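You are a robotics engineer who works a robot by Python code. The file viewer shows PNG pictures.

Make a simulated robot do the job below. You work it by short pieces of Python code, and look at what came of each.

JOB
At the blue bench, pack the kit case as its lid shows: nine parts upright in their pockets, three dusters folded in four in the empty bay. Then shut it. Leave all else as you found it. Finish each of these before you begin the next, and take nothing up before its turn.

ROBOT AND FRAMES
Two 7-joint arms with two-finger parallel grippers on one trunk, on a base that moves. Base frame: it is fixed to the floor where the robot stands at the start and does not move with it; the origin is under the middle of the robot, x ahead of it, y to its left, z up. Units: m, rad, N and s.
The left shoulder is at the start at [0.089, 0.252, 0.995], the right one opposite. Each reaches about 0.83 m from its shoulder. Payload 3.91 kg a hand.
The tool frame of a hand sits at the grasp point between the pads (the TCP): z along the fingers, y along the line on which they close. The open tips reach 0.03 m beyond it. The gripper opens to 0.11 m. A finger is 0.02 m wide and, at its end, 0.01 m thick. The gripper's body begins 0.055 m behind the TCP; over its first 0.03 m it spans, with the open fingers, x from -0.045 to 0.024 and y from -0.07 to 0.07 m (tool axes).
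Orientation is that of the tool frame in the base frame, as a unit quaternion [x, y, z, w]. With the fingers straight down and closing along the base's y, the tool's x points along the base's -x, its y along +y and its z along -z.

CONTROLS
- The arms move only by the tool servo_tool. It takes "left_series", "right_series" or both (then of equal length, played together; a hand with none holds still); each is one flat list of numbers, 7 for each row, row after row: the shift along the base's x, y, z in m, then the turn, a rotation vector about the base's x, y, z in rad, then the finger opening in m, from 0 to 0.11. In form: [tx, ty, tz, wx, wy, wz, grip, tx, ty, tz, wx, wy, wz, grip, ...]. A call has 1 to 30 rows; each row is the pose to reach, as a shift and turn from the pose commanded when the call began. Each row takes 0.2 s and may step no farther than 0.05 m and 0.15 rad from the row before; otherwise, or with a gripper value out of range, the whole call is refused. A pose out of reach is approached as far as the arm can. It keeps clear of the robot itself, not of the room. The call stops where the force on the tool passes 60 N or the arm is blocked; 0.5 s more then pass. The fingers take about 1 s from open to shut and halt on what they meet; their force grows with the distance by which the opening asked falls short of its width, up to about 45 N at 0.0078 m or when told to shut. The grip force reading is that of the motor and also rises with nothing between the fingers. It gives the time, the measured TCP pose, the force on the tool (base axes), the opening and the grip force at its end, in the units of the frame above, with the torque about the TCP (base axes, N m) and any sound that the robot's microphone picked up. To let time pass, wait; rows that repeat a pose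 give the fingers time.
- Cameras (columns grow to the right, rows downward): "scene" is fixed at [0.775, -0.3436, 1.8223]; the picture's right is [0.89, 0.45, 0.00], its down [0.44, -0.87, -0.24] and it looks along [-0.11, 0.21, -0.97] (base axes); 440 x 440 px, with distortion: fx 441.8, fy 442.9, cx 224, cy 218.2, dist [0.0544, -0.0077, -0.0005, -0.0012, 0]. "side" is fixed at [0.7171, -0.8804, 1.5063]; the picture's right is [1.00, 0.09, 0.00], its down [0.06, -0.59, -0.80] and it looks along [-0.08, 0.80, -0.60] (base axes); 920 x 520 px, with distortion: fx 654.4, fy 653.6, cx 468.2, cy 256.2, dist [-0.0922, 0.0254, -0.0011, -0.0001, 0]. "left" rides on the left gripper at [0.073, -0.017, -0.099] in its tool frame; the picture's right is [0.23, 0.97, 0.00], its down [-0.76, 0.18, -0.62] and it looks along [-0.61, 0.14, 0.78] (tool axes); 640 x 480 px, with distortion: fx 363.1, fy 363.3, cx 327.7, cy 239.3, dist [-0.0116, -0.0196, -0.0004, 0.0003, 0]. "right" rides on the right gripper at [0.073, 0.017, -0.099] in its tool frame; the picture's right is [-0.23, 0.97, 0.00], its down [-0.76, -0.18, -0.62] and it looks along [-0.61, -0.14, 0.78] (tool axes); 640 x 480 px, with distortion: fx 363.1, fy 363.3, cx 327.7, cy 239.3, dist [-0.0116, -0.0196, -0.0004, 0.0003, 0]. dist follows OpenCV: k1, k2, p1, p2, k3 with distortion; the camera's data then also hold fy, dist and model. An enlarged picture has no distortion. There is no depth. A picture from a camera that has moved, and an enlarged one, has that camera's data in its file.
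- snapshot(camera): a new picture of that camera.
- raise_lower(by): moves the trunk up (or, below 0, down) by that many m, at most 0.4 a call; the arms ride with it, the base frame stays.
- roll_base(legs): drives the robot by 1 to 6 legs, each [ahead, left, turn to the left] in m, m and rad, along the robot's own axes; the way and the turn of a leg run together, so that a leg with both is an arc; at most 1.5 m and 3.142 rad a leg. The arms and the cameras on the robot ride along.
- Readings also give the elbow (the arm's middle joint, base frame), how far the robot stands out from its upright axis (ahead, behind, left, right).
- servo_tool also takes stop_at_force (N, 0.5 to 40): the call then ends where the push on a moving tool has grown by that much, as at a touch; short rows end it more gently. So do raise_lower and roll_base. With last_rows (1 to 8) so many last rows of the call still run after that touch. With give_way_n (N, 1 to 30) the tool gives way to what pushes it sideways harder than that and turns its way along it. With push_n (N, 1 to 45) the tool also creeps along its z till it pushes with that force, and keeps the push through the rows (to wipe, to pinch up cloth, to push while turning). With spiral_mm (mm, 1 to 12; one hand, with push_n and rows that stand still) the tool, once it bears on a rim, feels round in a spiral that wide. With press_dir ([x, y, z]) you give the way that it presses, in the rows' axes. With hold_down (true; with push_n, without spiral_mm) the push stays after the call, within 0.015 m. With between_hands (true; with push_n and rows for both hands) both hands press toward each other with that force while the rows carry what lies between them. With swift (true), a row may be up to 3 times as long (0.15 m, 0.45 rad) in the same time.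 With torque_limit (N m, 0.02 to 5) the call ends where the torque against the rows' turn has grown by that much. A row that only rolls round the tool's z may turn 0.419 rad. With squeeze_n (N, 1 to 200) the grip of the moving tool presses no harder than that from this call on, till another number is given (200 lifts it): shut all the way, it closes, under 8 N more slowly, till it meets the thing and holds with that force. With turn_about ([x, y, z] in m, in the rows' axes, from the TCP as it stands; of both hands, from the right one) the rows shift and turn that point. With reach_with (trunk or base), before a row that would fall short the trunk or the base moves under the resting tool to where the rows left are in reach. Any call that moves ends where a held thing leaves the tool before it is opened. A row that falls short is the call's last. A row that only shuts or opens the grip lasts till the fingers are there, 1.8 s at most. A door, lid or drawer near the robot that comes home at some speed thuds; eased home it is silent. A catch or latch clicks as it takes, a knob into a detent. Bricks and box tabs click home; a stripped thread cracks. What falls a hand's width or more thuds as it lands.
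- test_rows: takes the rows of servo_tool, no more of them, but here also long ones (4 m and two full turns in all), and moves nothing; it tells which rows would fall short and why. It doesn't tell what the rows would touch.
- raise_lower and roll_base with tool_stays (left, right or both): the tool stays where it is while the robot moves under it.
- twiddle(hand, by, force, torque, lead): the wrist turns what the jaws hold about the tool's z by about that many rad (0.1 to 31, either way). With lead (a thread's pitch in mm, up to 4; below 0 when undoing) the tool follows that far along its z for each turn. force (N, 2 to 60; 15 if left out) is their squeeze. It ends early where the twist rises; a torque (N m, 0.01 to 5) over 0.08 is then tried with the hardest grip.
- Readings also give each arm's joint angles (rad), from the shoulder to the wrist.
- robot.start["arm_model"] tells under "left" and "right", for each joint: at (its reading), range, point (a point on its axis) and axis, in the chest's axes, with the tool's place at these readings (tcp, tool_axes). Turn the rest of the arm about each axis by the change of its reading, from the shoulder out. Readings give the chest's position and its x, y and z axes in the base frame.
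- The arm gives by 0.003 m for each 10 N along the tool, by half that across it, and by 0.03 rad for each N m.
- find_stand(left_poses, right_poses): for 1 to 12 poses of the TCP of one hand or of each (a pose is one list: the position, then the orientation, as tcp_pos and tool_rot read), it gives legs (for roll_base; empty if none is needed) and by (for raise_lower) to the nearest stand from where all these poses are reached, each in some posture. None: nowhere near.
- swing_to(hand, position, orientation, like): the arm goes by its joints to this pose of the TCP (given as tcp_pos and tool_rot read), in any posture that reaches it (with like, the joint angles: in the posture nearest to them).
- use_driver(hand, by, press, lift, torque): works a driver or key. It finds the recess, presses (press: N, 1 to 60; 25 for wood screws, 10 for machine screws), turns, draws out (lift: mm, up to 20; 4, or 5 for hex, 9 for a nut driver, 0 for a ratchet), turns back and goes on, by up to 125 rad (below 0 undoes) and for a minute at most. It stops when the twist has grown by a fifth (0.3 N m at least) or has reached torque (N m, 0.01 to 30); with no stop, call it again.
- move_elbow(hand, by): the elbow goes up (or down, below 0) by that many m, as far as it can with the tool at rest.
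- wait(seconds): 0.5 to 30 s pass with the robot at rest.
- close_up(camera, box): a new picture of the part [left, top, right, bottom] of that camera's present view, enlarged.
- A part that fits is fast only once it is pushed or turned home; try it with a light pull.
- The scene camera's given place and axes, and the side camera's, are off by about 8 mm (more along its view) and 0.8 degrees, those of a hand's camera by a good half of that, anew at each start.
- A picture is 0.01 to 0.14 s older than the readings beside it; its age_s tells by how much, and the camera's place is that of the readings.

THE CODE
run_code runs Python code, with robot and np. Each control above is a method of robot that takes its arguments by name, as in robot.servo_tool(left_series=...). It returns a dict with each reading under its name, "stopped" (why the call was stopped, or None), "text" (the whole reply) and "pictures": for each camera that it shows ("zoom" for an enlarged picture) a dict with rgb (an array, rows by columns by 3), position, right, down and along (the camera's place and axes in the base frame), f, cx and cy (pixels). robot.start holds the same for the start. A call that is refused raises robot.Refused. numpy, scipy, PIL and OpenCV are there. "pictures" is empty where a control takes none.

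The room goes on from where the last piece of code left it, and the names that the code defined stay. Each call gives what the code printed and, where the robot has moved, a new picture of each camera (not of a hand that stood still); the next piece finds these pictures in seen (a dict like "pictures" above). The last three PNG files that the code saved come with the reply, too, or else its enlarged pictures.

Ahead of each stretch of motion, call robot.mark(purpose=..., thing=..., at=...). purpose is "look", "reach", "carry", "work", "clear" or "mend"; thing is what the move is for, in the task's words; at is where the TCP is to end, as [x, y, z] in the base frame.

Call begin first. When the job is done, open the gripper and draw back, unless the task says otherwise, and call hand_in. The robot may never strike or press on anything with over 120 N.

Request:
begin()

```text
The code runs in /workdir/runs/start0.
clock: 0.0
left_tcp_pos: [0.3661, -0.0073, 1.124]
left_tool_rot: [0.0, 1.0, -0.002, 0.0]
left_contact_force: [0.0, 0.0, 0.0]
left_wrist_torque: [0.0, 0.0, 0.0]
left_gripper_width: 0.1099
left_finger_force: 0.0
left_joint angles: [2.705, 0.122, -1.129, 1.571, -1.009, 2.009, -1.447]
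left_elbow: [0.374, 0.266, 1.168]
right_tcp_pos: [0.3303, -0.3299, 1.1316]
right_tool_rot: [-0.002, 1.0, 0.005, 0.001]
right_contact_force: [0.0, 0.0, 0.0]
right_wrist_torque: [0.0, 0.0, 0.0]
right_gripper_width: 0.1099
right_finger_force: 0.0
right_joint angles: [0.817, 2.363, 0.431, 1.934, -0.586, 1.745, -2.58]
right_elbow: [0.0691, -0.4771, 1.2421]
trunk travel left (down, up): [-0.254, 0.26]
robot x, y, heading: [0.0017, -0.0032, 0.0]
stands out: [0.45, 0.32, 0.34, 0.56]
chest position: [0.0724, 0.0001, 1.0069]
chest axes: [[0.8091, 0.0, -0.5877], [0.0, 1.0, 0.0], [0.5877, 0.0, 0.8091]]
at 0 s; pictures: scene, right, left, side
```

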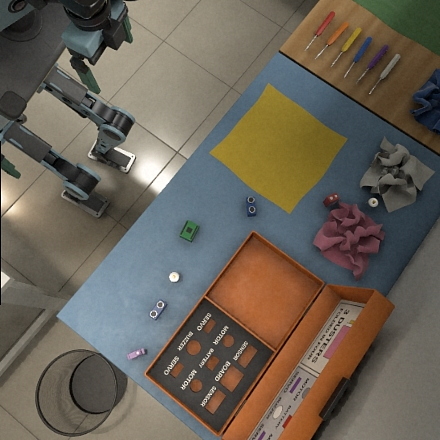

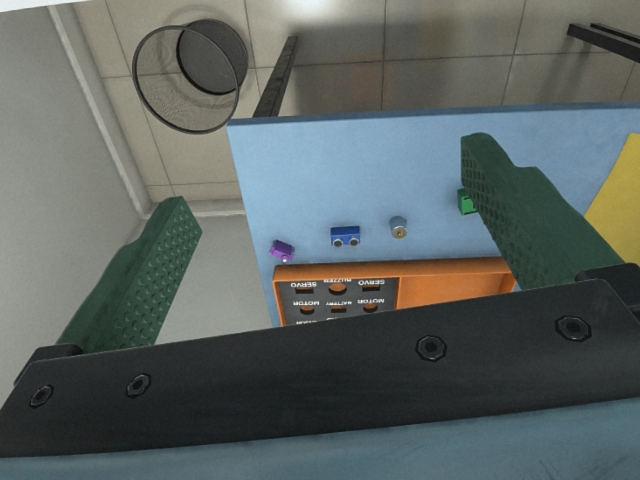

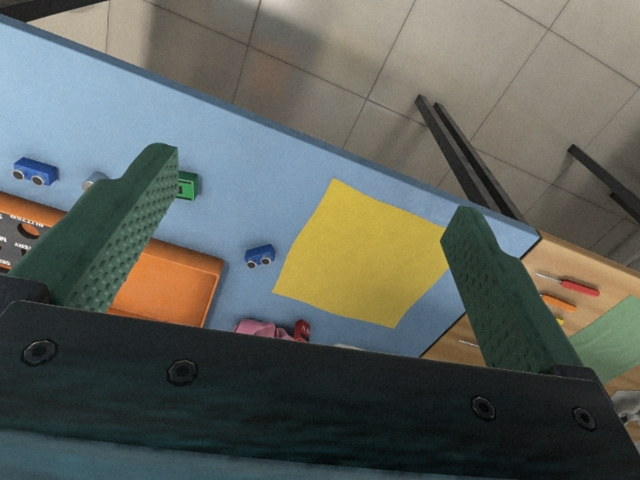

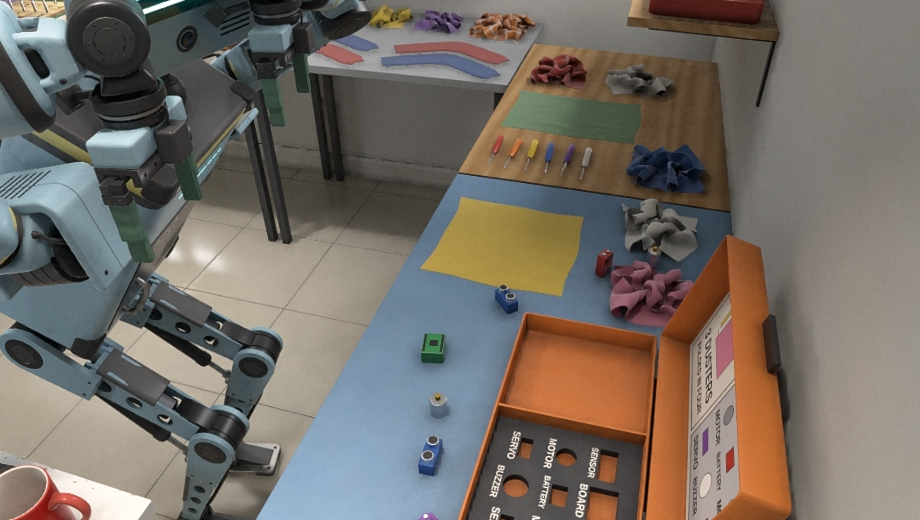

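```python
import numpy as np, cv2
from PIL import Image
print(robot.start.keys())
for k,v in robot.start['pictures'].items():
    print(k, {a:(b if a!='rgb' else b.shape) for a,b in v.items()})
print(robot.start['arm_model'])
def save(p,name):
    Image.fromarray(p['rgb']).save(name)
r=robot.close_up(camera='side',box=[640,240,800,520]); print(r['text']); z1=r['pictures']['zoom']; save(z1,'a.png')
r=robot.close_up(camera='scene',box=[230,280,400,440]); z2=r['pictures']['zoom']; save(z2,'b.png')
r=robot.close_up(camera='scene',box=[120,280,280,440]); z3=r['pictures']['zoom']; save(z3,'c.png')
print({a:(b if a!='rgb' else b.shape) for a,b in z3.items()})
```

```text
dict_keys(['stopped', 'text', 'clock', 'left_tcp_pos', 'left_tool_rot', 'left_contact_force', 'left_wrist_torque', 'left_gripper_width', 'left_finger_force', 'left_joint angles', 'left_elbow', 'right_tcp_pos', 'right_tool_rot', 'right_contact_force', 'right_wrist_torque', 'right_gripper_width', 'right_finger_force', 'right_joint angles', 'right_elbow', 'trunk travel left (down, up)', 'robot x, y, heading', 'stands out', 'chest position', 'chest axes', 'pictures', 'arm_model'])
scene {'position': array([ 0.775 , -0.3436,  1.8223]), 'right': array([0.8913, 0.4534, 0.    ]), 'down': array([ 0.4405, -0.866 , -0.2366]), 'along': array([-0.1073,  0.2109, -0.9716]), 'f': 441.8, 'cx': 224.0, 'cy': 218.2, 'fy': 442.9, 'dist': array([ 0.0544, -0.0077, -0.0005, -0.0012,  0.    ]), 'model': 'radial', 'age_s': 0.04, 'rgb': (440, 440, 3)}
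right {'position': array([ 0.2571, -0.3144,  1.2294]), 'right': array([0.2232, 0.9748, 0.0075]), 'down': array([ 0.7607, -0.1791,  0.6239]), 'along': array([ 0.6094, -0.1335, -0.7815]), 'f': 363.1, 'cx': 327.7, 'cy': 239.3, 'fy': 363.3, 'dist': array([-0.0116, -0.0196, -0.0004,  0.0003,  0.    ]), 'model': 'radial', 'age_s': 0.036, 'rgb': (480, 640, 3)}
left {'position': array([ 0.2932, -0.0241,  1.2232]), 'right': array([-0.2272,  0.9739, -0.0051]), 'down': array([0.7617, 0.1809, 0.6221]), 'along': array([ 0.6067,  0.1375, -0.7829]), 'f': 363.1, 'cx': 327.7, 'cy': 239.3, 'fy': 363.3, 'dist': array([-0.0116, -0.0196, -0.0004,  0.0003,  0.    ]), 'model': 'radial', 'age_s': 0.034, 'rgb': (480, 640, 3)}
side {'position': array([ 0.7171, -0.8804,  1.5063]), 'right': array([0.9956, 0.0938, 0.    ]), 'down': array([ 0.0559, -0.593 , -0.8033]), 'along': array([-0.0754,  0.7997, -0.5956]), 'f': 654.4, 'cx': 468.2, 'cy': 256.2, 'fy': 653.6, 'dist': array([-0.0922,  0.0254, -0.0011, -0.0001,  0.    ]), 'model': 'radial', 'age_s': 0.105, 'rgb': (520, 920, 3)}
{'left': {'at': [2.70526, 0.122, -1.12853, 1.57045, -1.00967, 2.00852, -1.4474], 'range': [[-1.15192, 2.96706], [-0.40143, 2.56563], [-2.56563, 2.56563], [0.03491, 2.51327], [-2.86234, 2.86234], [-2.00713, 2.00713], [-3.00197, 3.00197]], 'point': [[0.02, 0.182, 0.0], [0.02, 0.252, 0.0], [0.0619, 0.2641, 0.0898], [0.1494, 0.2656, 0.3078], [0.1284, 0.1811, 0.3624], [0.0572, -0.0063, 0.4211], [0.0895, -0.0066, 0.3765]], 'axis': [[0.0, -1.0, 0.0], [-0.9063, 0.0, 0.4227], [-0.4195, -0.1217, -0.8995], [0.8411, -0.4248, -0.3348], [0.3412, 0.897, -0.2809], [0.8029, -0.1228, 0.5833], [-0.5873, 0.0042, 0.8093]], 'slides': [False, False, False, False, False, False, False], 'tcp': [0.1687, -0.0071, 0.2673], 'tool_axes': [[-0.8093, -0.0003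, -0.5873], [0.0022, 1.0, -0.0036], [0.5873, -0.0042, -0.8093]]}, 'right': {'at': [0.81664, 2.36352, 0.43022, 1.93313, -0.58573, 1.74533, -2.57977], 'range': [[-1.15192, 2.96706], [-0.40143, 2.56563], [-2.56563, 2.56563], [0.03491, 2.51327], [-2.86234, 2.86234], [-2.00713, 2.00713], [-3.00197, 3.00197]], 'point': [[0.02, -0.182, 0.0], [0.02, -0.252, 0.0], [-0.0318, -0.3221, 0.0487], [-0.1405, -0.4767, 0.1882], [-0.095, -0.4414, 0.2734], [0.0233, -0.3314, 0.4058], [0.0557, -0.331, 0.3614]], 'axis': [[0.0, -1.0, 0.0], [-0.6847, 0.0, -0.7288], [-0.5191, -0.7019, 0.4877], [-0.7505, 0.6473, 0.1328], [0.5664, 0.5266, 0.634], [-0.4372, 0.8441, -0.3105], [0.5897, 0.0083, -0.8076]], 'slides': [False, False, False, False, False, False, False], 'tcp': [0.1353, -0.3299, 0.2524], 'tool_axes': [[-0.8076, -0.0042, -0.5897], [-0.0083, 1.0, 0.0042], [0.5897, 0.0083, -0.8076]]}}
1.78 times; it has an f, cx and cy of its own
{'position': array([ 0.775 , -0.3436,  1.8223]), 'right': array([0.8913, 0.4534, 0.    ]), 'down': array([ 0.4405, -0.866 , -0.2366]), 'along': array([-0.1073,  0.2109, -0.9716]), 'f': 1219.3, 'cx': 285.4, 'cy': -166.4, 'age_s': 0.04, 'rgb': (440, 440, 3)}
at 0 s; pictures: a.png, b.png, c.png
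```

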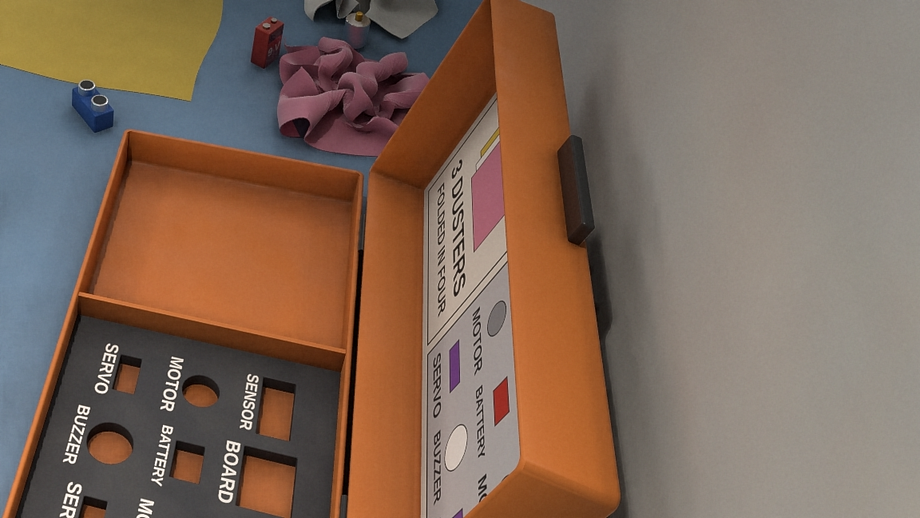

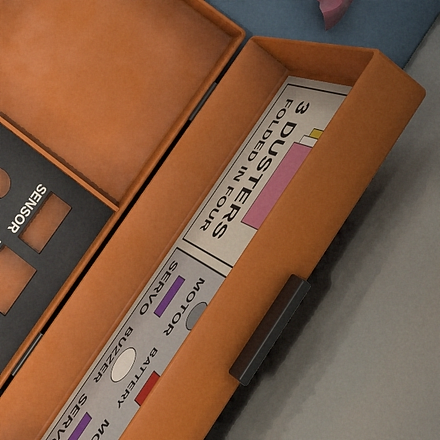

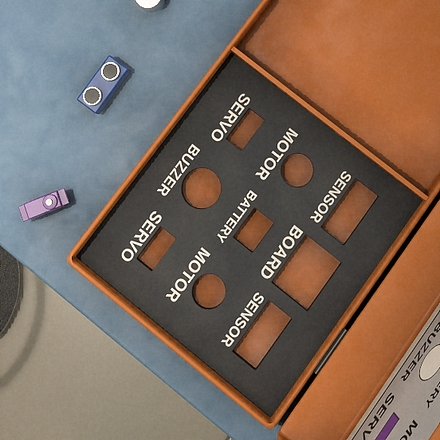

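```python
def cu(cam,box,name,scale=2):
    r=robot.close_up(camera=cam,box=box); z=r['pictures']['zoom']
    im=Image.fromarray(z['rgb'])
    if scale!=1: im=im.resize((int(im.width*scale),int(im.height*scale)),Image.LANCZOS)
    im.save(name); return z
za=cu('scene',[300,130,440,290],'a.png')
zb=cu('side',[570,185,740,335],'b.png',1)
zc=cu('side',[440,30,740,220],'c.png',1)
```

```text
at 0 s; pictures: a.png, b.png, c.png
```

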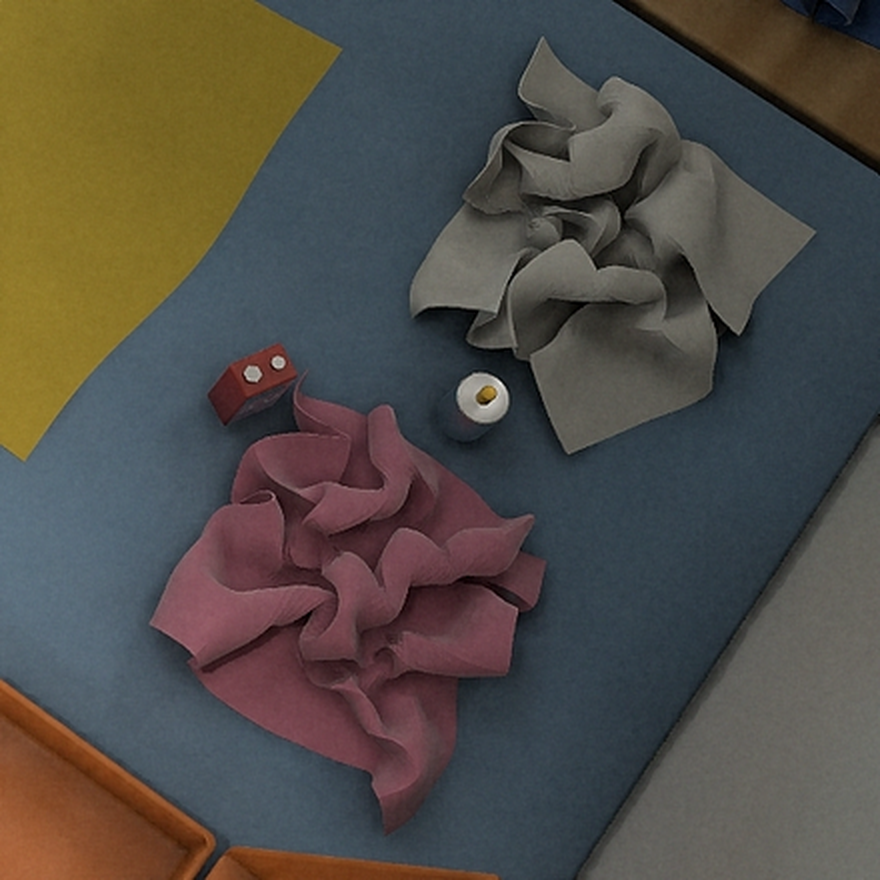

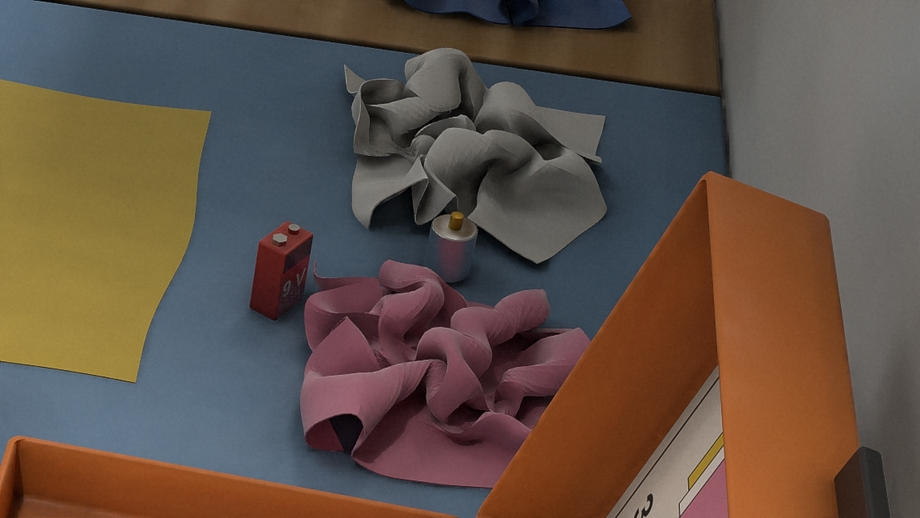

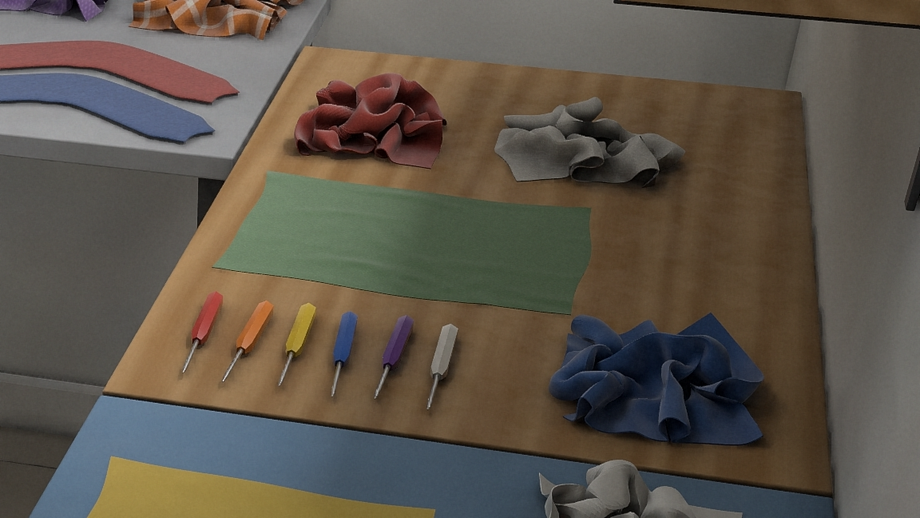

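```python
za=cu('side',[280,0,560,100],'a.png',1)
zb=cu('side',[0,400,200,520],'b.png',1)
zc=cu('scene',[100,180,280,380],'c.png',2)
```

```text
at 0 s; pictures: a.png, b.png, c.png
```

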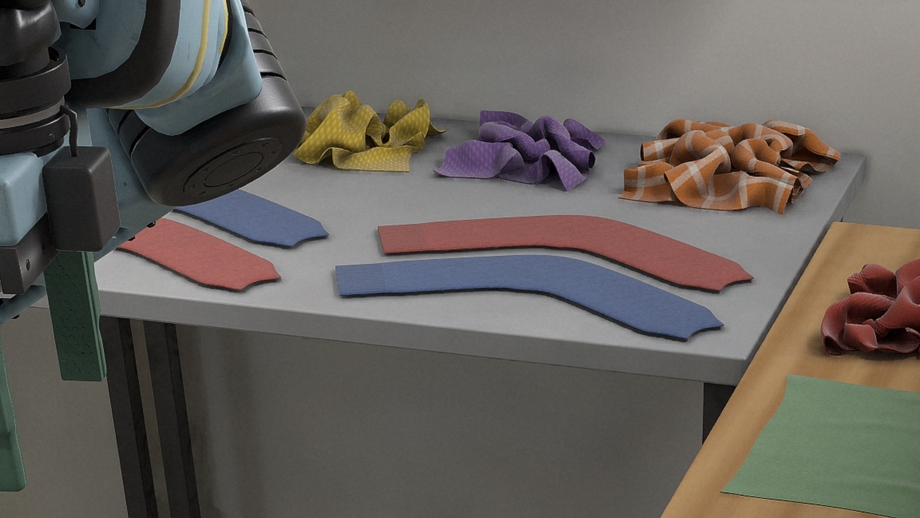

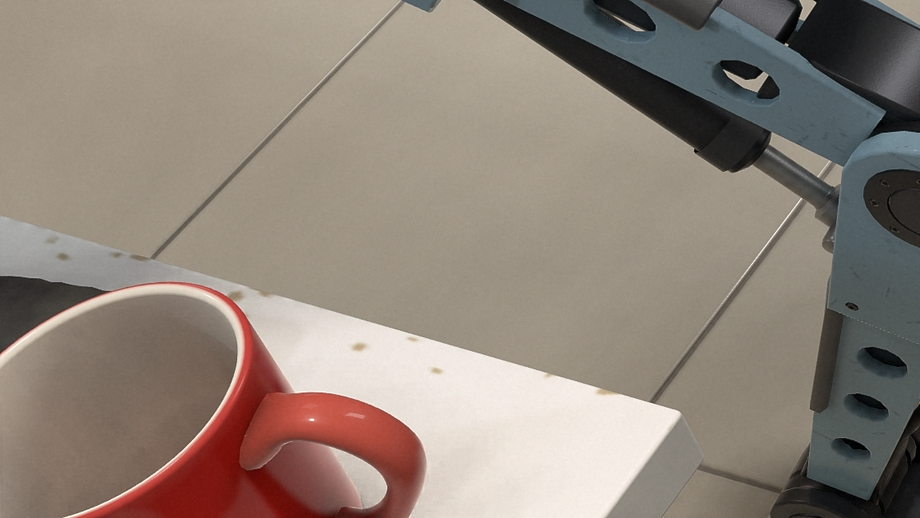

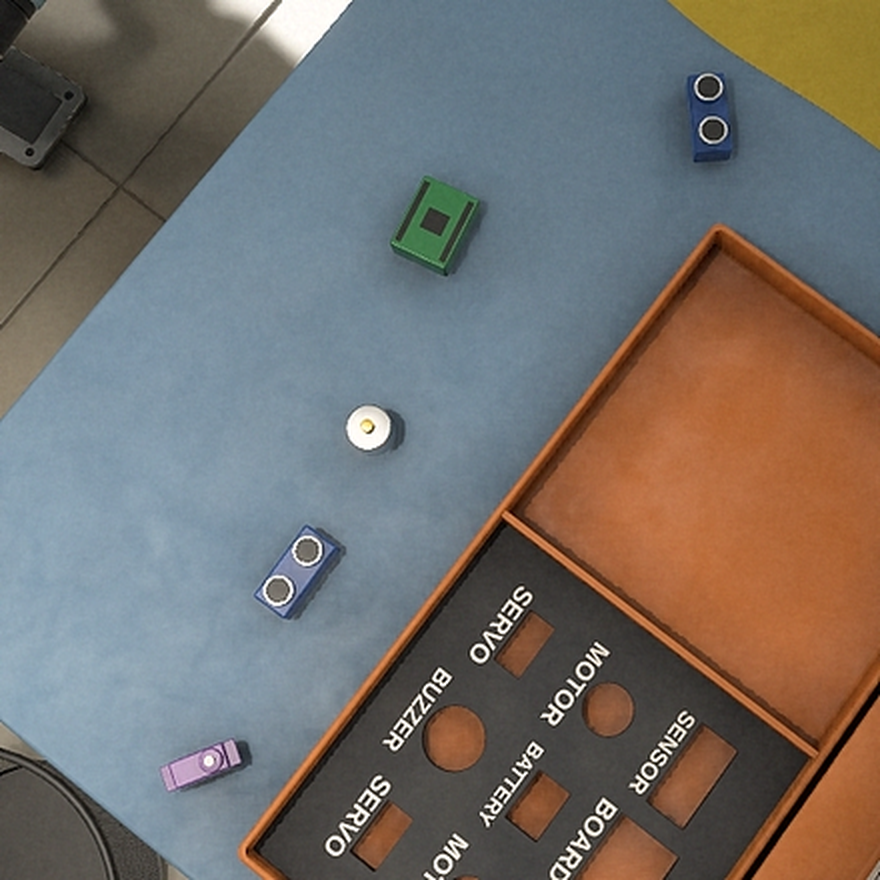

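```python
za=cu('right',[240,190,440,340],'a.png',1.5)
zb=cu('side',[380,270,560,520],'b.png',1)
zc=cu('scene',[0,280,160,440],'c.png',2)
```

```text
at 0 s; pictures: a.png, b.png, c.png
```

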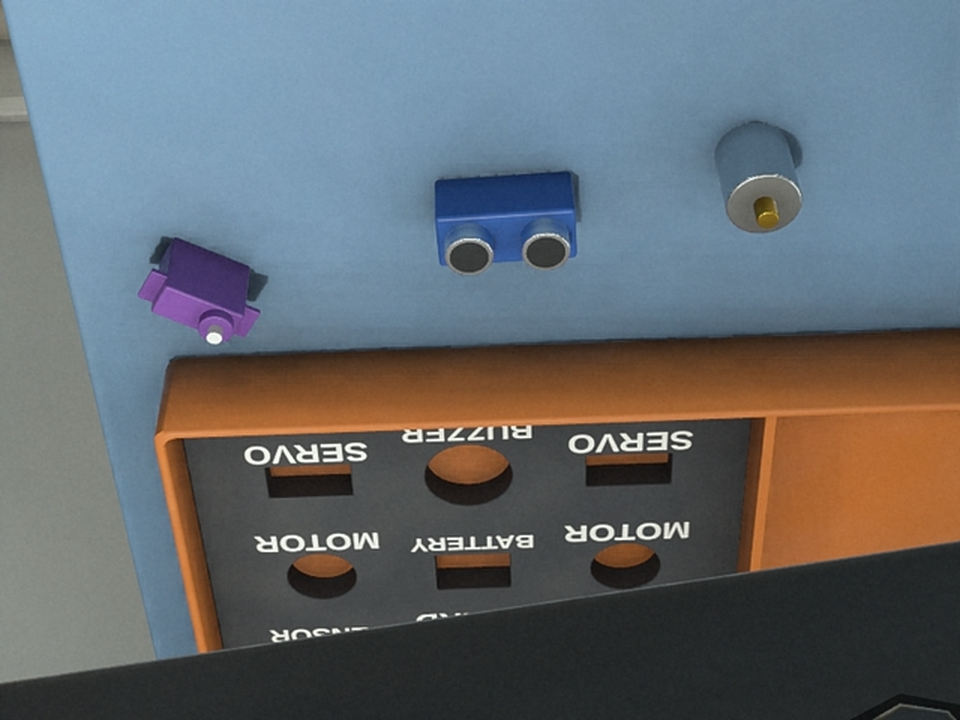

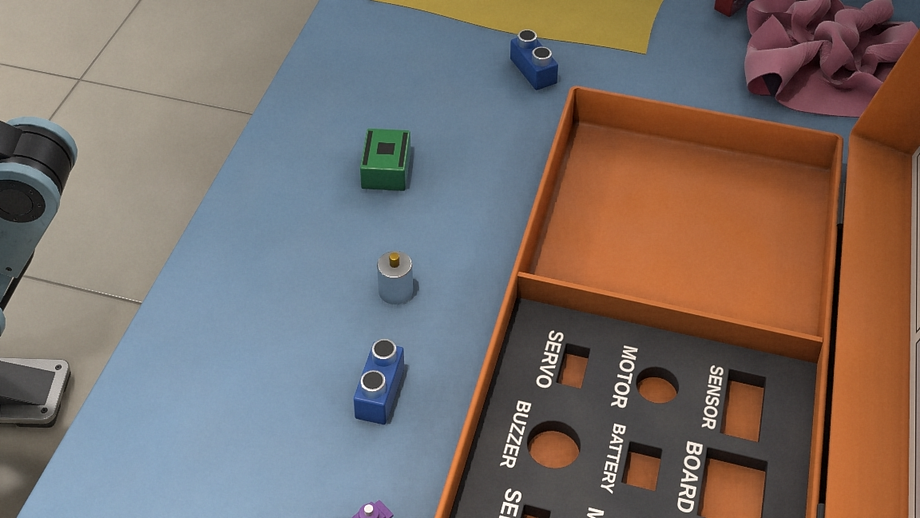

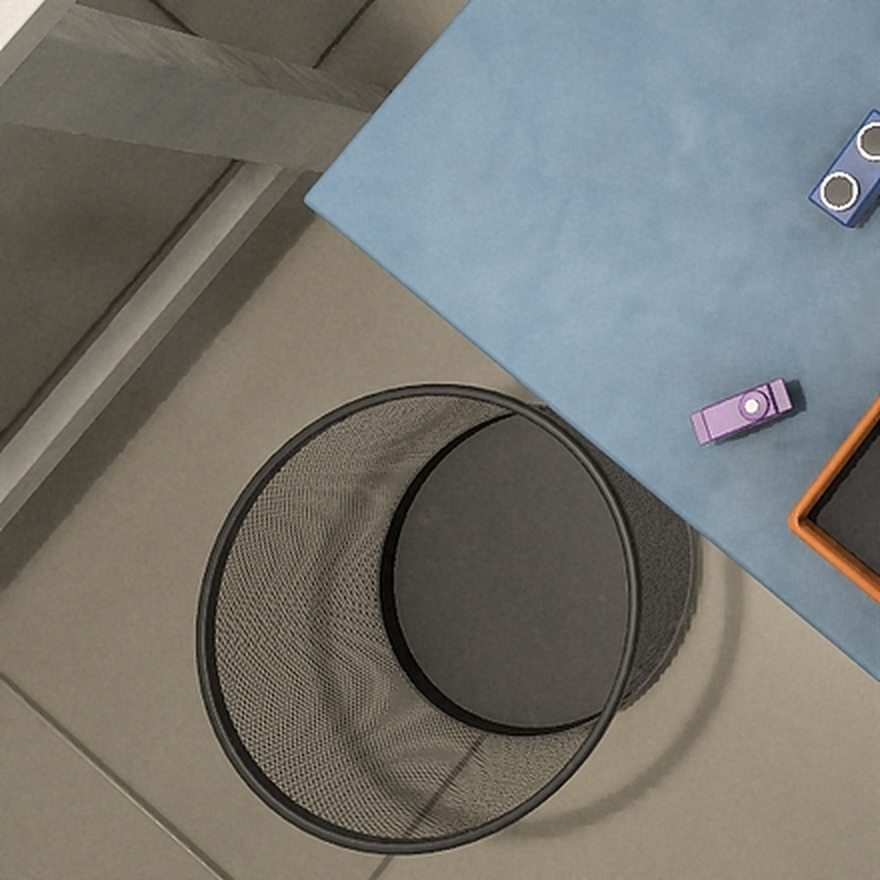

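```python
def Kd(p):
    K=np.array([[p['f'],0,p['cx']],[0,p.get('fy',p['f']),p['cy']],[0,0,1.]])
    d=np.array(p.get('dist',np.zeros(5)),float)
    return K,d
def Rc(p): return np.array([p['right'],p['down'],p['along']],float)
def ray(p,uv):
    K,d=Kd(p)
    n=cv2.undistortPointsIter(np.array(uv,float).reshape(1,1,2),K,d,None,None,(cv2.TERM_CRITERIA_COUNT|cv2.TERM_CRITERIA_EPS,50,1e-9))[0,0]
    v=Rc(p).T@np.array([n[0],n[1],1]); return np.array(p['position'],float),v/np.linalg.norm(v)
def onz(p,uv,z):
    o,v=ray(p,uv); return o+v*(z-o[2])/v[2]
def proj(p,X):
    K,d=Kd(p); X=np.array(X,float).reshape(-1,3)
    Y=(X-np.array(p['position']))@Rc(p).T
    uv,_=cv2.projectPoints(Y,np.zeros(3),np.zeros(3),K,d); return uv.reshape(-1,2)
def tri(*obs):
    A=np.zeros((3,3));b=np.zeros(3);rs=[]
    for p,uv in obs:
        o,v=ray(p,uv);M=np.eye(3)-np.outer(v,v);A+=M;b+=M@o;rs.append((o,M))
    X=np.linalg.solve(A,b)
    return X,[round(float(np.linalg.norm(M@(X-o))),4) for o,M in rs]
def ortho(p,z,x0,x1,y0,y1,res=0.001,grid=0.05):
    # picture: up = +x, left = +y
    xs=np.arange(x1,x0,-res); ys=np.arange(y1,y0,-res)
    X,Y=np.meshgrid(xs,ys,indexing='ij')
    P=np.stack([X,Y,np.full_like(X,z)],-1).reshape(-1,3)
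    K,d=Kd(p); C=(P-np.array(p['position']))@Rc(p).T
    x=C[:,0]/C[:,2]; y=C[:,1]/C[:,2]; r2=x*x+y*y
    k=1+d[0]*r2+d[1]*r2*r2+d[4]*r2**3
    xd=x*k+2*d[2]*x*y+d[3]*(r2+2*x*x); yd=y*k+d[2]*(r2+2*y*y)+2*d[3]*x*y
    u=K[0,0]*xd+K[0,2]; v=K[1,1]*yd+K[1,2]
    bad=(C[:,2]<=0.01)|(r2>2.5); u[bad]=-100
    im=cv2.remap(p['rgb'],u.reshape(X.shape).astype(np.float32),v.reshape(X.shape).astype(np.float32),cv2.INTER_CUBIC)
    im=np.ascontiguousarray(im)
    if grid:
        ov=im.copy()
        for gx in np.arange(np.ceil(x0/grid-1e-9)*grid,x1,grid):
            r=int(round((x1-gx)/res)); cv2.line(ov,(0,r),(im.shape[1],r),(255,255,255),1)
        for gy in np.arange(np.ceil(y0/grid-1e-9)*grid,y1,grid):
            c=int(round((y1-gy)/res)); cv2.line(ov,(c,0),(c,im.shape[0]),(255,255,255),1)
        im=cv2.addWeighted(im,0.75,ov,0.25,0)
        for gx in np.arange(np.ceil(x0/grid-1e-9)*grid,x1,grid):
            r=int(round((x1-gx)/res)); cv2.putText(im,'%.2f'%gx,(2,r-2),0,0.4,(255,255,0),1)
        for gy in np.arange(np.ceil(y0/grid-1e-9)*grid,y1,grid):
            c=int(round((y1-gy)/res)); cv2.putText(im,'%.2f'%gy,(c+2,12),0,0.4,(255,255,0),1)
    return im
np.set_printoptions(precision=4,suppress=True)
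S=robot.start['pictures']
print('yellow corners')
print(tri((S['scene'],(210,152)),(S['side'],(421,268)),(S['left'],(333,178))))
print(tri((S['scene'],(269,85)),(S['side'],(463,197)),))
print(tri((S['scene'],(347,139)),(S['side'],(584,217)),(S['left'],(395,328))))
print(tri((S['scene'],(290,213)),(S['side'],(561,295)),(S['left'],(272,292))))
print('bench corner', tri((S['scene'],(56,316)),(S['right'],(227,124))))
print('bench corner2', tri((S['scene'],(279,52)),(S['side'],(457,174)),(S['left'],(541,236))))
print('case corner', tri((S['scene'],(253,231)),(S['side'],(527,313)),(S['left'],(223,260))))
print('case corner', tri((S['scene'],(145,374)),(S['right'],(272,280))))
```

```text
yellow corners
(array([0.5426, 0.0336, 0.7775]), [0.0145, 0.0127, 0.0104])
(array([0.6065, 0.2269, 0.8267]), [0.0042, 0.0042])
(array([0.841 , 0.229 , 0.7748]), [0.0179, 0.0165, 0.0124])
(array([ 0.7929, -0.0186,  0.7761]), [0.0134, 0.0134, 0.01])
bench corner (array([ 0.4095, -0.4958,  0.7348]), [0.0063, 0.0063])
bench corner2 (array([0.5711, 0.3749, 0.7764]), [0.0209, 0.0164, 0.0146])
case corner (array([ 0.7304, -0.1028,  0.7941]), [0.0154, 0.0221, 0.0184])
case corner (array([ 0.6667, -0.5075,  0.7869]), [0.0047, 0.0047])
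at 0 s; pictures: none, as the robot has not moved
```

```python
a=ortho(S['scene'],0.755,0.35,1.25,-0.65,0.55,0.00125)
b=ortho(S['side'],0.755,0.35,1.25,-0.65,0.55,0.00125)
Image.fromarray(a).save('a.png');Image.fromarray(b).save('b.png')
zc=cu('side',[600,0,800,112],'c.png',1)
```

```text
at 0 s; pictures: a.png, b.png, c.png
```

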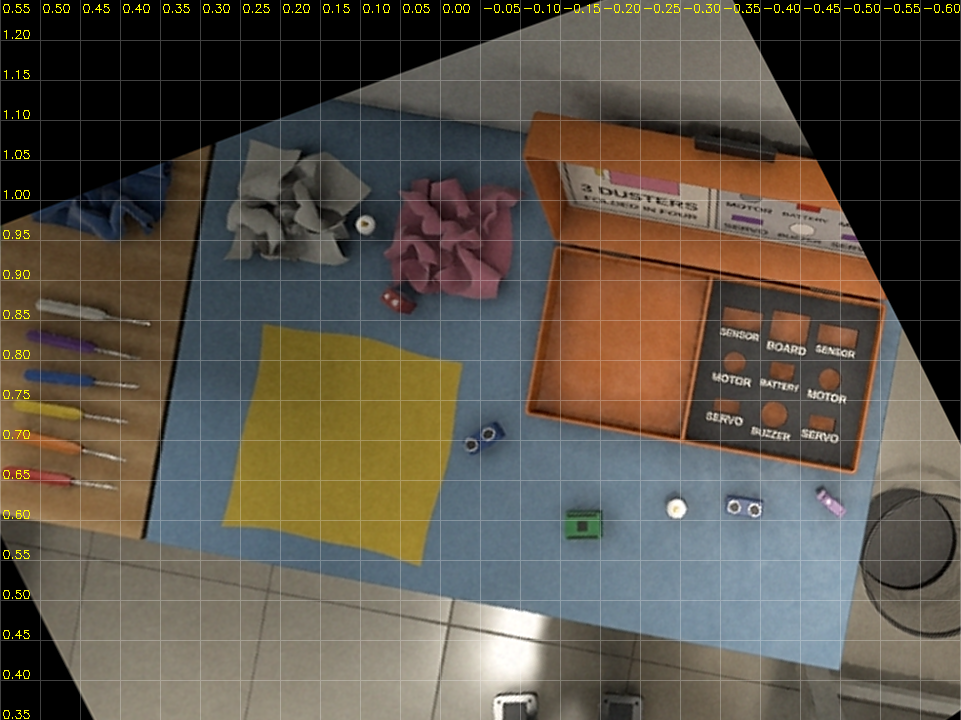

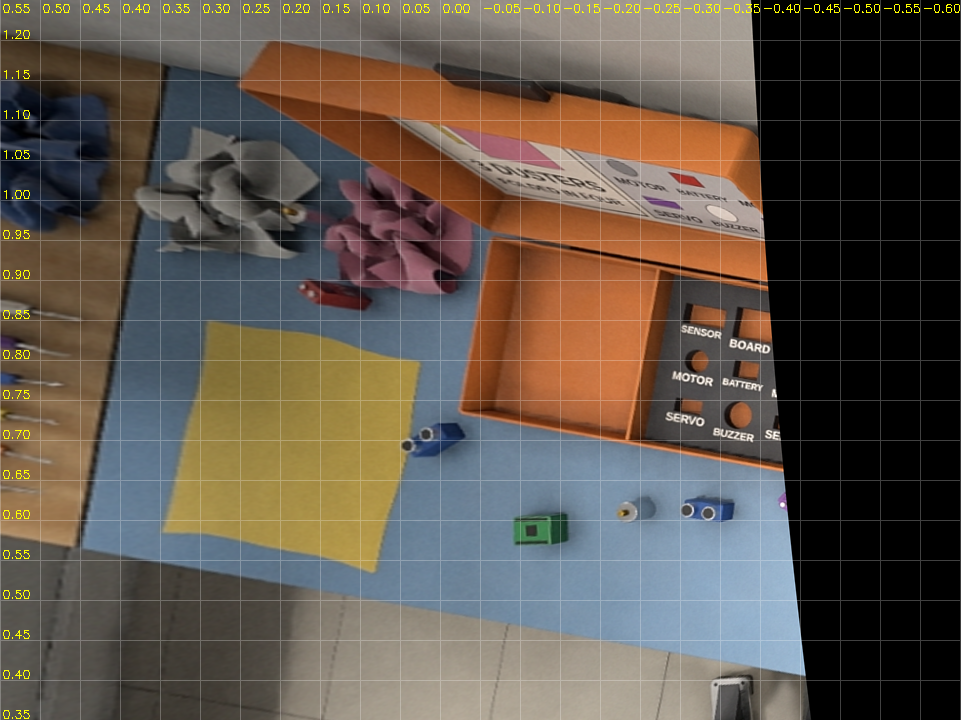

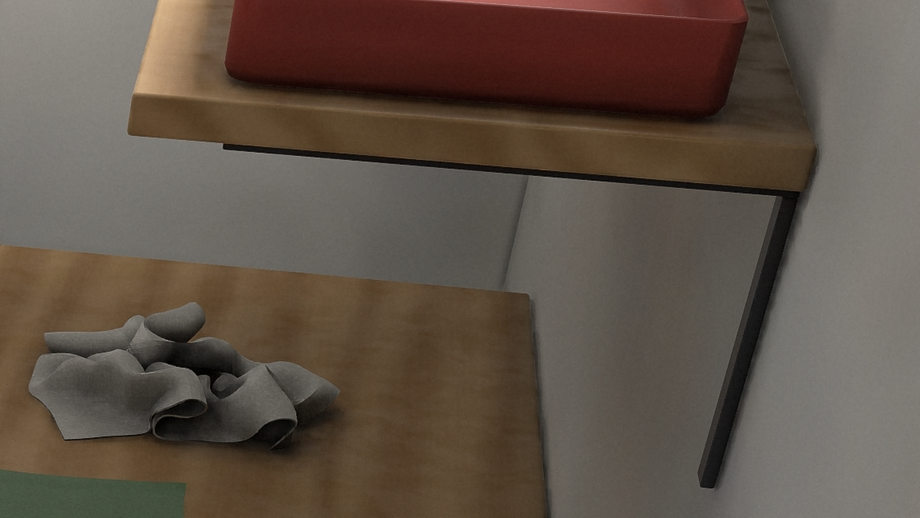

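```python
def zoomat(cam,uv,half=37):
    p=S[cam]; H,W=p['rgb'].shape[:2]
    hw=half*W/min(H,W); hh=half*H/min(H,W)
    l=min(max(uv[0]-hw,0),W-2*hw); t=min(max(uv[1]-hh,0),H-2*hh)
    r=robot.close_up(camera=cam,box=[float(l),float(t),float(l+2*hw),float(t+2*hh)])
    return r['pictures']['zoom']
def z2full(z,uv,full):
    o,v=ray(z,uv); return proj(full,o+v)[0]
def sheet(ims,cols,name,labels=None):
    h=max(i.shape[0] for i in ims); w=max(i.shape[1] for i in ims)
    rows=(len(ims)+cols-1)//cols
    out=np.zeros((rows*h,cols*w,3),np.uint8)
    for k,i in enumerate(ims):
        out[(k//cols)*h:(k//cols)*h+i.shape[0],(k%cols)*w:(k%cols)*w+i.shape[1]]=i
        if labels: cv2.putText(out,str(labels[k]),((k%cols)*w+3,(k//cols)*h+14),0,0.5,(255,255,0),1)
    Image.fromarray(out).save(name); return out
feat={
 'y0':dict(scene=(210,152),side=(421,268),left=(333,178)),
 'y1':dict(scene=(269,85),side=(463,197)),
 'y2':dict(scene=(347,139),side=(584,217),left=(395,328)),
 'y3':dict(scene=(290,213),side=(561,295),left=(272,292)),
 'bc0':dict(scene=(56,316),right=(227,124)),
 'bc1':dict(scene=(279,52),side=(457,174),left=(541,236)),
 'mot':dict(scene=(174,277),side=(438,395),right=(399,234)),
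 's1a':dict(scene=(161,305),side=(433,439),right=(354,242),left=(37,180)),
 's1b':dict(scene=(155,314),side=(428,455),right=(338,243),left=(18,174)),
 's2a':dict(scene=(251,200),side=(503,288),left=(266,260)),
 's2b':dict(scene=(252,209),side=(510,297),left=(251,264)),
 'chip':dict(scene=(189,230),side=(434,341)),
 'srv':dict(scene=(138,353),side=(426,516),right=(284,260)),
 'mot2':dict(scene=(374,201),side=(654,247)),
}
tiles=[];labs=[];ZZ={}
for n,d in feat.items():
    for c,uv in d.items():
        z=zoomat(c,uv,{'scene':37,'side':43.5,'left':40,'right':40}[c])
        o,v=ray(S[c],uv); q=proj(z,o+v)[0]
        t=cv2.getRectSubPix(z['rgb'],(161,161),(float(round(q[0])),float(round(q[1]))))
        t=t.copy()
        for k in range(0,161,20):
            for m in range(0,161,20):
                t[k,m]=(255,0,0) if (k,m)!=(80,80) else (0,255,0)
        cv2.drawMarker(t,(80,80),(0,255,0),cv2.MARKER_CROSS,7,1)
        ZZ[(n,c)]=(z,np.round(q)); tiles.append(t); labs.append(n+' '+c)
sheet(tiles[:20],5,'a.png',labs[:20]); sheet(tiles[20:],5,'b.png',labs[20:])
print(len(tiles))
```

```text
40
at 0 s; pictures: a.png, b.png
```

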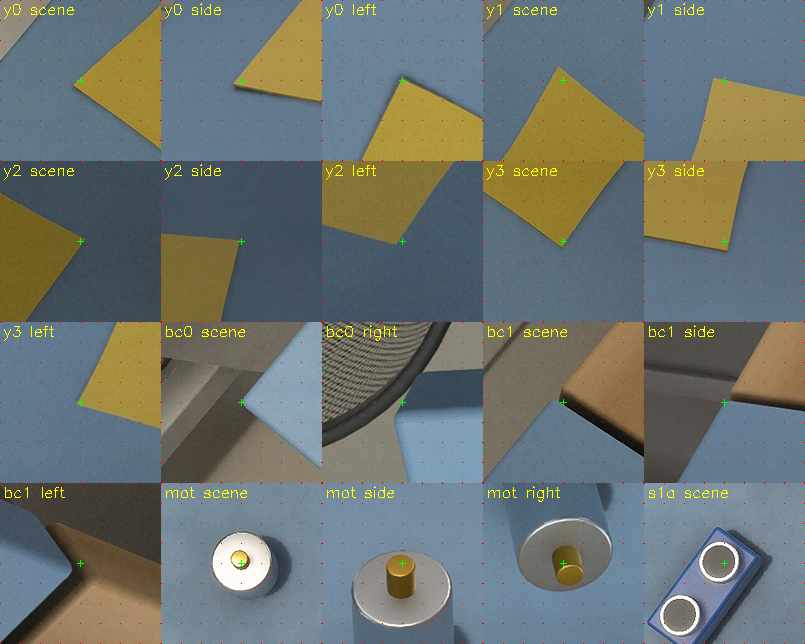

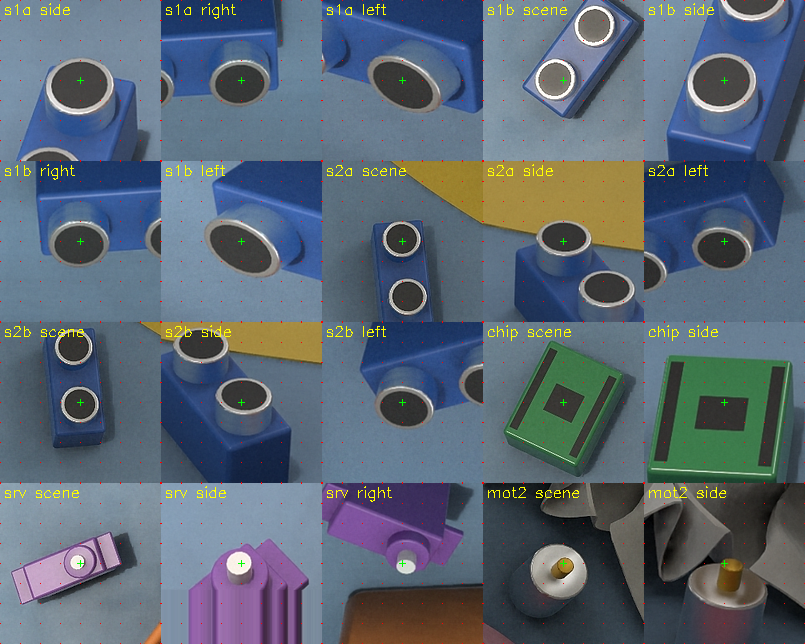

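```python
from scipy.optimize import least_squares
from scipy.spatial.transform import Rotation as Rot
off={('y0','scene'):(-7,6),('y0','side'):(-7,3),('y0','left'):(2,-1),('y1','scene'):(-4,-13),('y1','side'):(-10,-2),
('y2','scene'):(4,-2),('y2','side'):(-2,-1),('y2','left'):(-5,3),('y3','scene'):(-1,6),('y3','side'):(3,8),('y3','left'):(-1,1),
('bc0','scene'):(2,-1),('bc0','right'):(-7,16),('bc1','scene'):(-8,-4),('bc1','side'):(0,-1),('bc1','left'):(-5,8),
('mot','scene'):(-2,-5),('mot','side'):(-2,0),('mot','right'):(7,11),('s1a','scene'):(-5,-2),('s1a','side'):(0,5),('s1a','right'):(-1,2),('s1a','left'):(2,3),
('s1b','scene'):(-8,-2),('s1b','side'):(-3,1),('s1b','right'):(-2,3),('s1b','left'):(1,4),('s2a','scene'):(-1,-2),('s2a','side'):(0,-3),('s2a','left'):(-2,7),
('s2b','scene'):(-1,2),('s2b','side'):(2,-3),('s2b','left'):(2,6),('chip','scene'):(3,1),('chip','side'):(-2,11),('srv','scene'):(-3,-1),('srv','side'):(-2,0),('srv','right'):(3,3),
('mot2','scene'):(2,3),('mot2','side'):(8,1)}
# observations: (point, cam, viewid, picture meta, uv, sigma in rad)
OBS=[]
def meta(p): return {k:v for k,v in p.items() if k!='rgb'}
for (n,c),o in off.items():
    z,q=ZZ[(n,c)]
    OBS.append((n,c,c+'0',meta(z),q+np.array(o), 0.0012 if n.startswith('bc') else 0.0006))
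CAL={c:np.zeros(6) for c in ['scene','side','left','right']}
def corr(p,c,cal=None,extra=None):
    x=(CAL[c] if cal is None else cal)
    R=Rc(p); q=dict(p)
    q['position']=np.array(p['position'])+R.T@x[:3]+(0 if extra is None else extra[:3])
    R2=Rot.from_rotvec(x[3:]).as_matrix().T@R
    if extra is not None and len(extra)==6: R2=R2@Rot.from_rotvec(extra[3:]).as_matrix().T
    q['right'],q['down'],q['along']=R2
    return q
def BA(OBS,flat=(),sv=0.0015,sr=0.002,verbose=True):
    names=sorted({o[0] for o in OBS}); cams=['scene','side','left','right']
    views=sorted({o[2] for o in OBS if o[1] in('left','right')})
    ni={n:i for i,n in enumerate(names)}; vi={v:i for i,v in enumerate(views)}
    P0=[]
    for n in names:
        ob=[(corr(o[3],o[1]),o[4]) for o in OBS if o[0]==n]
        P0.append(tri(*ob)[0] if len(ob)>1 else onz(ob[0][0],ob[0][1],0.8))
    nrm=[]
    for o in OBS:
        K,d=Kd(o[3]); nrm.append(cv2.undistortPointsIter(np.array(o[4],float).reshape(1,1,2),K,d,None,None,(3,50,1e-9))[0,0])
    nrm=np.array(nrm); pos=np.array([o[3]['position'] for o in OBS],float); RR=np.array([Rc(o[3]) for o in OBS])
    ci=np.array([cams.index(o[1]) for o in OBS]); pi=np.array([ni[o[0]] for o in OBS]); vv=np.array([vi.get(o[2],len(views)) for o in OBS]); sg=np.array([o[5] for o in OBS])
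    sig=np.array([[.006,.006,.010,.009,.009,.009]]*2+[[.003,.003,.004,.005,.005,.005]]*2)
    nv=len(views)
    def un(x): return x[:24].reshape(4,6),x[24:24+6*nv].reshape(nv,6),x[24+6*nv:].reshape(-1,3)
    def res(x,full=False):
        C,V,P=un(x); V1=np.vstack([V,np.zeros(6)])
        d=P[pi]-pos-V1[vv,:3]
        d=Rot.from_rotvec(-V1[vv,3:]).apply(d)
        Y=np.einsum('nij,nj->ni',RR,d)-C[ci,:3]
        Y=Rot.from_rotvec(-C[ci,3:]).apply(Y)
        e=(Y[:,:2]/Y[:,2:]-nrm)
        if full: return e,Y
        r=[(e/sg[:,None]).ravel(),(C/sig).ravel(),(V/np.array([sv]*3+[sr]*3)).ravel()]
        for g,s in flat:
            zz=np.array([P[ni[n],2] for n in g if n in ni])
            if len(zz)>1: r.append((zz-zz.mean())/s)
        return np.concatenate(r)
    x0=np.concatenate([np.concatenate([CAL[c] for c in cams]),np.zeros(6*nv),np.array(P0).ravel()])
    s=least_squares(res,x0,x_scale=0.001,loss='soft_l1',f_scale=2.5)
    C,V,P=un(s.x); e,Y=res(s.x,True)
    if verbose:
        print('cost',s.cost,'n',len(OBS),'rms sig',np.sqrt(np.mean((e/sg[:,None])**2)))
        for c,v in zip(cams,C): print(c,v)
        for k in np.argsort(-np.linalg.norm(e,axis=1)/sg)[:5]: print('  worst',OBS[k][:3],e[k]*Y[k,2]*1000)
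    return dict(zip(cams,C)),dict(zip(views,V)),dict(zip(names,P))
FLAT=[(['y0','y1','y2','y3','bc0','bc1'],0.0012),(['s1a','s1b','s2a','s2b'],0.0003),(['mot','mot2'],0.0003)]
C,V,P=BA(OBS,FLAT,sv=0.002)
CAL.update(C)
for n,p in P.items(): print(n,p)
print(V)
```

```text
cost 8.63843482240529 n 40 rms sig 0.31375963140343754
scene [-0.0016 -0.0005 -0.0093  0.0177  0.0014 -0.0009]
side [-0.0022  0.0019  0.0059 -0.01   -0.0034  0.0019]
left [ 0.0007 -0.0009  0.0006 -0.0033  0.0022  0.0017]
right [-0.0001  0.0017  0.0008 -0.0027 -0.0003 -0.0001]
  worst ('s2b', 'side', 'side0') [ 0.2725 -0.7969]
  worst ('s2b', 'scene', 'scene0') [-0.0054  0.5238]
  worst ('y0', 'scene', 'scene0') [ 0.4937 -0.2044]
  worst ('bc1', 'scene', 'scene0') [-1.0145 -0.0502]
  worst ('s1b', 'right', 'right0') [ 0.159  -0.1583]
bc0 [ 0.4079 -0.4825  0.7675]
bc1 [0.5657 0.39   0.7672]
chip [ 0.5907 -0.1658  0.7891]
mot [ 0.6125 -0.2813  0.8037]
mot2 [0.9586 0.0973 0.8037]
s1a [ 0.6152 -0.352   0.7965]
s1b [ 0.6115 -0.3765  0.7965]
s2a [ 0.6898 -0.0319  0.7964]
s2b [ 0.7031 -0.053   0.7965]
srv [ 0.6224 -0.4655  0.8013]
y0 [0.536  0.0408 0.7689]
y1 [0.5852 0.2926 0.7679]
y2 [0.839  0.2398 0.7674]
y3 [ 0.7902 -0.0121  0.7673]
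{'left0': array([-0.0003,  0.0003, -0.0004,  0.0005, -0.0004,  0.    ]), 'right0': array([ 0.0007, -0.0002,  0.0003, -0.0001, -0.0004, -0.    ])}
at 0 s; pictures: none, as the robot has not moved
```

```python
ZB=0.7675
sc=corr(S['scene'],'scene'); sd=corr(S['side'],'side')
b0=P['bc0'];b1=P['bc1']; ev=(b1-b0); ev[2]=0; ev/=np.linalg.norm(ev); eu=np.array([ev[1],-ev[0],0]); print(eu,ev,np.degrees(np.arctan2(eu[1],eu[0])),np.linalg.norm(b1-b0))
wb=onz(sd,(731,212),ZB); print('back corner',wb,(wb-b0)@eu,(wb-b0)@ev)
def onplane(p,uv,p0,n):
    o,v=ray(p,uv); return o+v*((np.array(p0)-o)@n)/(v@n)
for uv in [(778,33),(775,41),(757,106)]:
    X=onplane(sd,uv,wb,eu); print('shelf',X,(X-b0)@eu,(X-b0)@ev)
X=onplane(sd,(778,33),wb,eu)
for uv in [(629,20),(650,16),(758,24)]:
    Y=onz(sd,uv,X[2]); print(Y,(Y-b0)@eu,(Y-b0)@ev)
z1=corr(robot.close_up(camera='scene',box=[140,290,280,430])['pictures']['zoom'],'scene')
z2=corr(robot.close_up(camera='side',box=[450,395,670,520])['pictures']['zoom'],'side')
z3=corr(robot.close_up(camera='right',box=[265,245,415,335])['pictures']['zoom'],'right')
ims=[ortho(z,0.787,0.64,0.92,-0.54,-0.26,0.0005,0.02) for z in (z1,z2,z3)]
sheet(ims,3,'a.png');
```

```text
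[ 0.984  -0.1779  0.    ] [0.1779 0.984  0.    ] -10.250294982213555 0.8867047487847535
back corner [1.1462 0.2873 0.7675] 0.5895308953326144 0.8889443841470029
shelf [1.148  0.2973 1.138 ] 0.5895308953326144 0.8991248069842935
shelf [1.1496 0.306  1.1208] 0.5895308953326144 0.9079259072229304
shelf [1.1514 0.3158 0.991 ] 0.5895308953326144 0.9178325443906941
[0.8897 0.3326 1.138 ] 0.32907579707100415 0.8878776441804588
[0.9315 0.3626 1.138 ] 0.36485990773678145 0.9247714091370851
[1.1252 0.3443 1.138 ] 0.5587313080835776 0.9412484975035937
at 0 s; pictures: a.png
```

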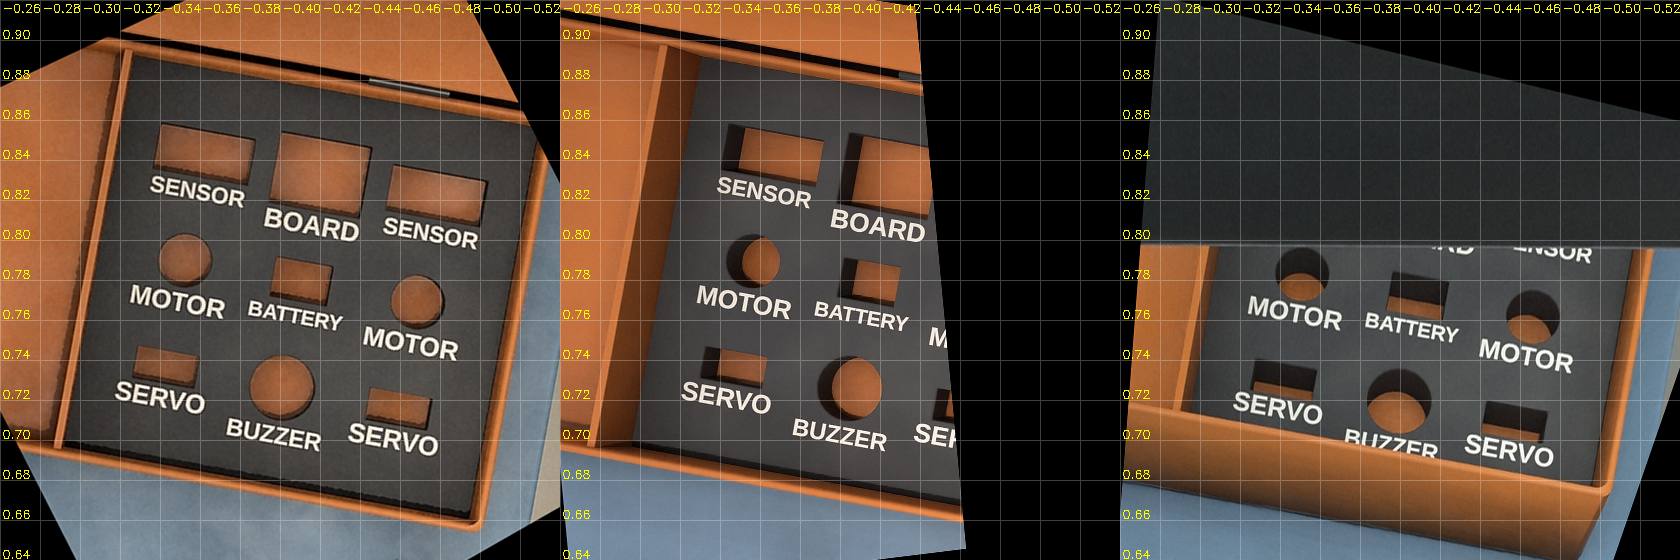

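```python
def gam(im,g=0.6): return (255*(im/255.)**g).astype(np.uint8)
def cug(cam,box,name,scale=2,g=0.65):
    z=robot.close_up(camera=cam,box=box)['pictures']['zoom']
    im=Image.fromarray(gam(z['rgb'],g))
    if scale!=1: im=im.resize((int(im.width*scale),int(im.height*scale)),Image.LANCZOS)
    im.save(name); return z
cug('scene',[358,133,438,213],'a.png',2)
cug('scene',[308,200,388,280],'b.png',2)
cug('side',[590,250,720,330],'c.png',1.3);
```

```text
at 0 s; pictures: a.png, b.png, c.png
```

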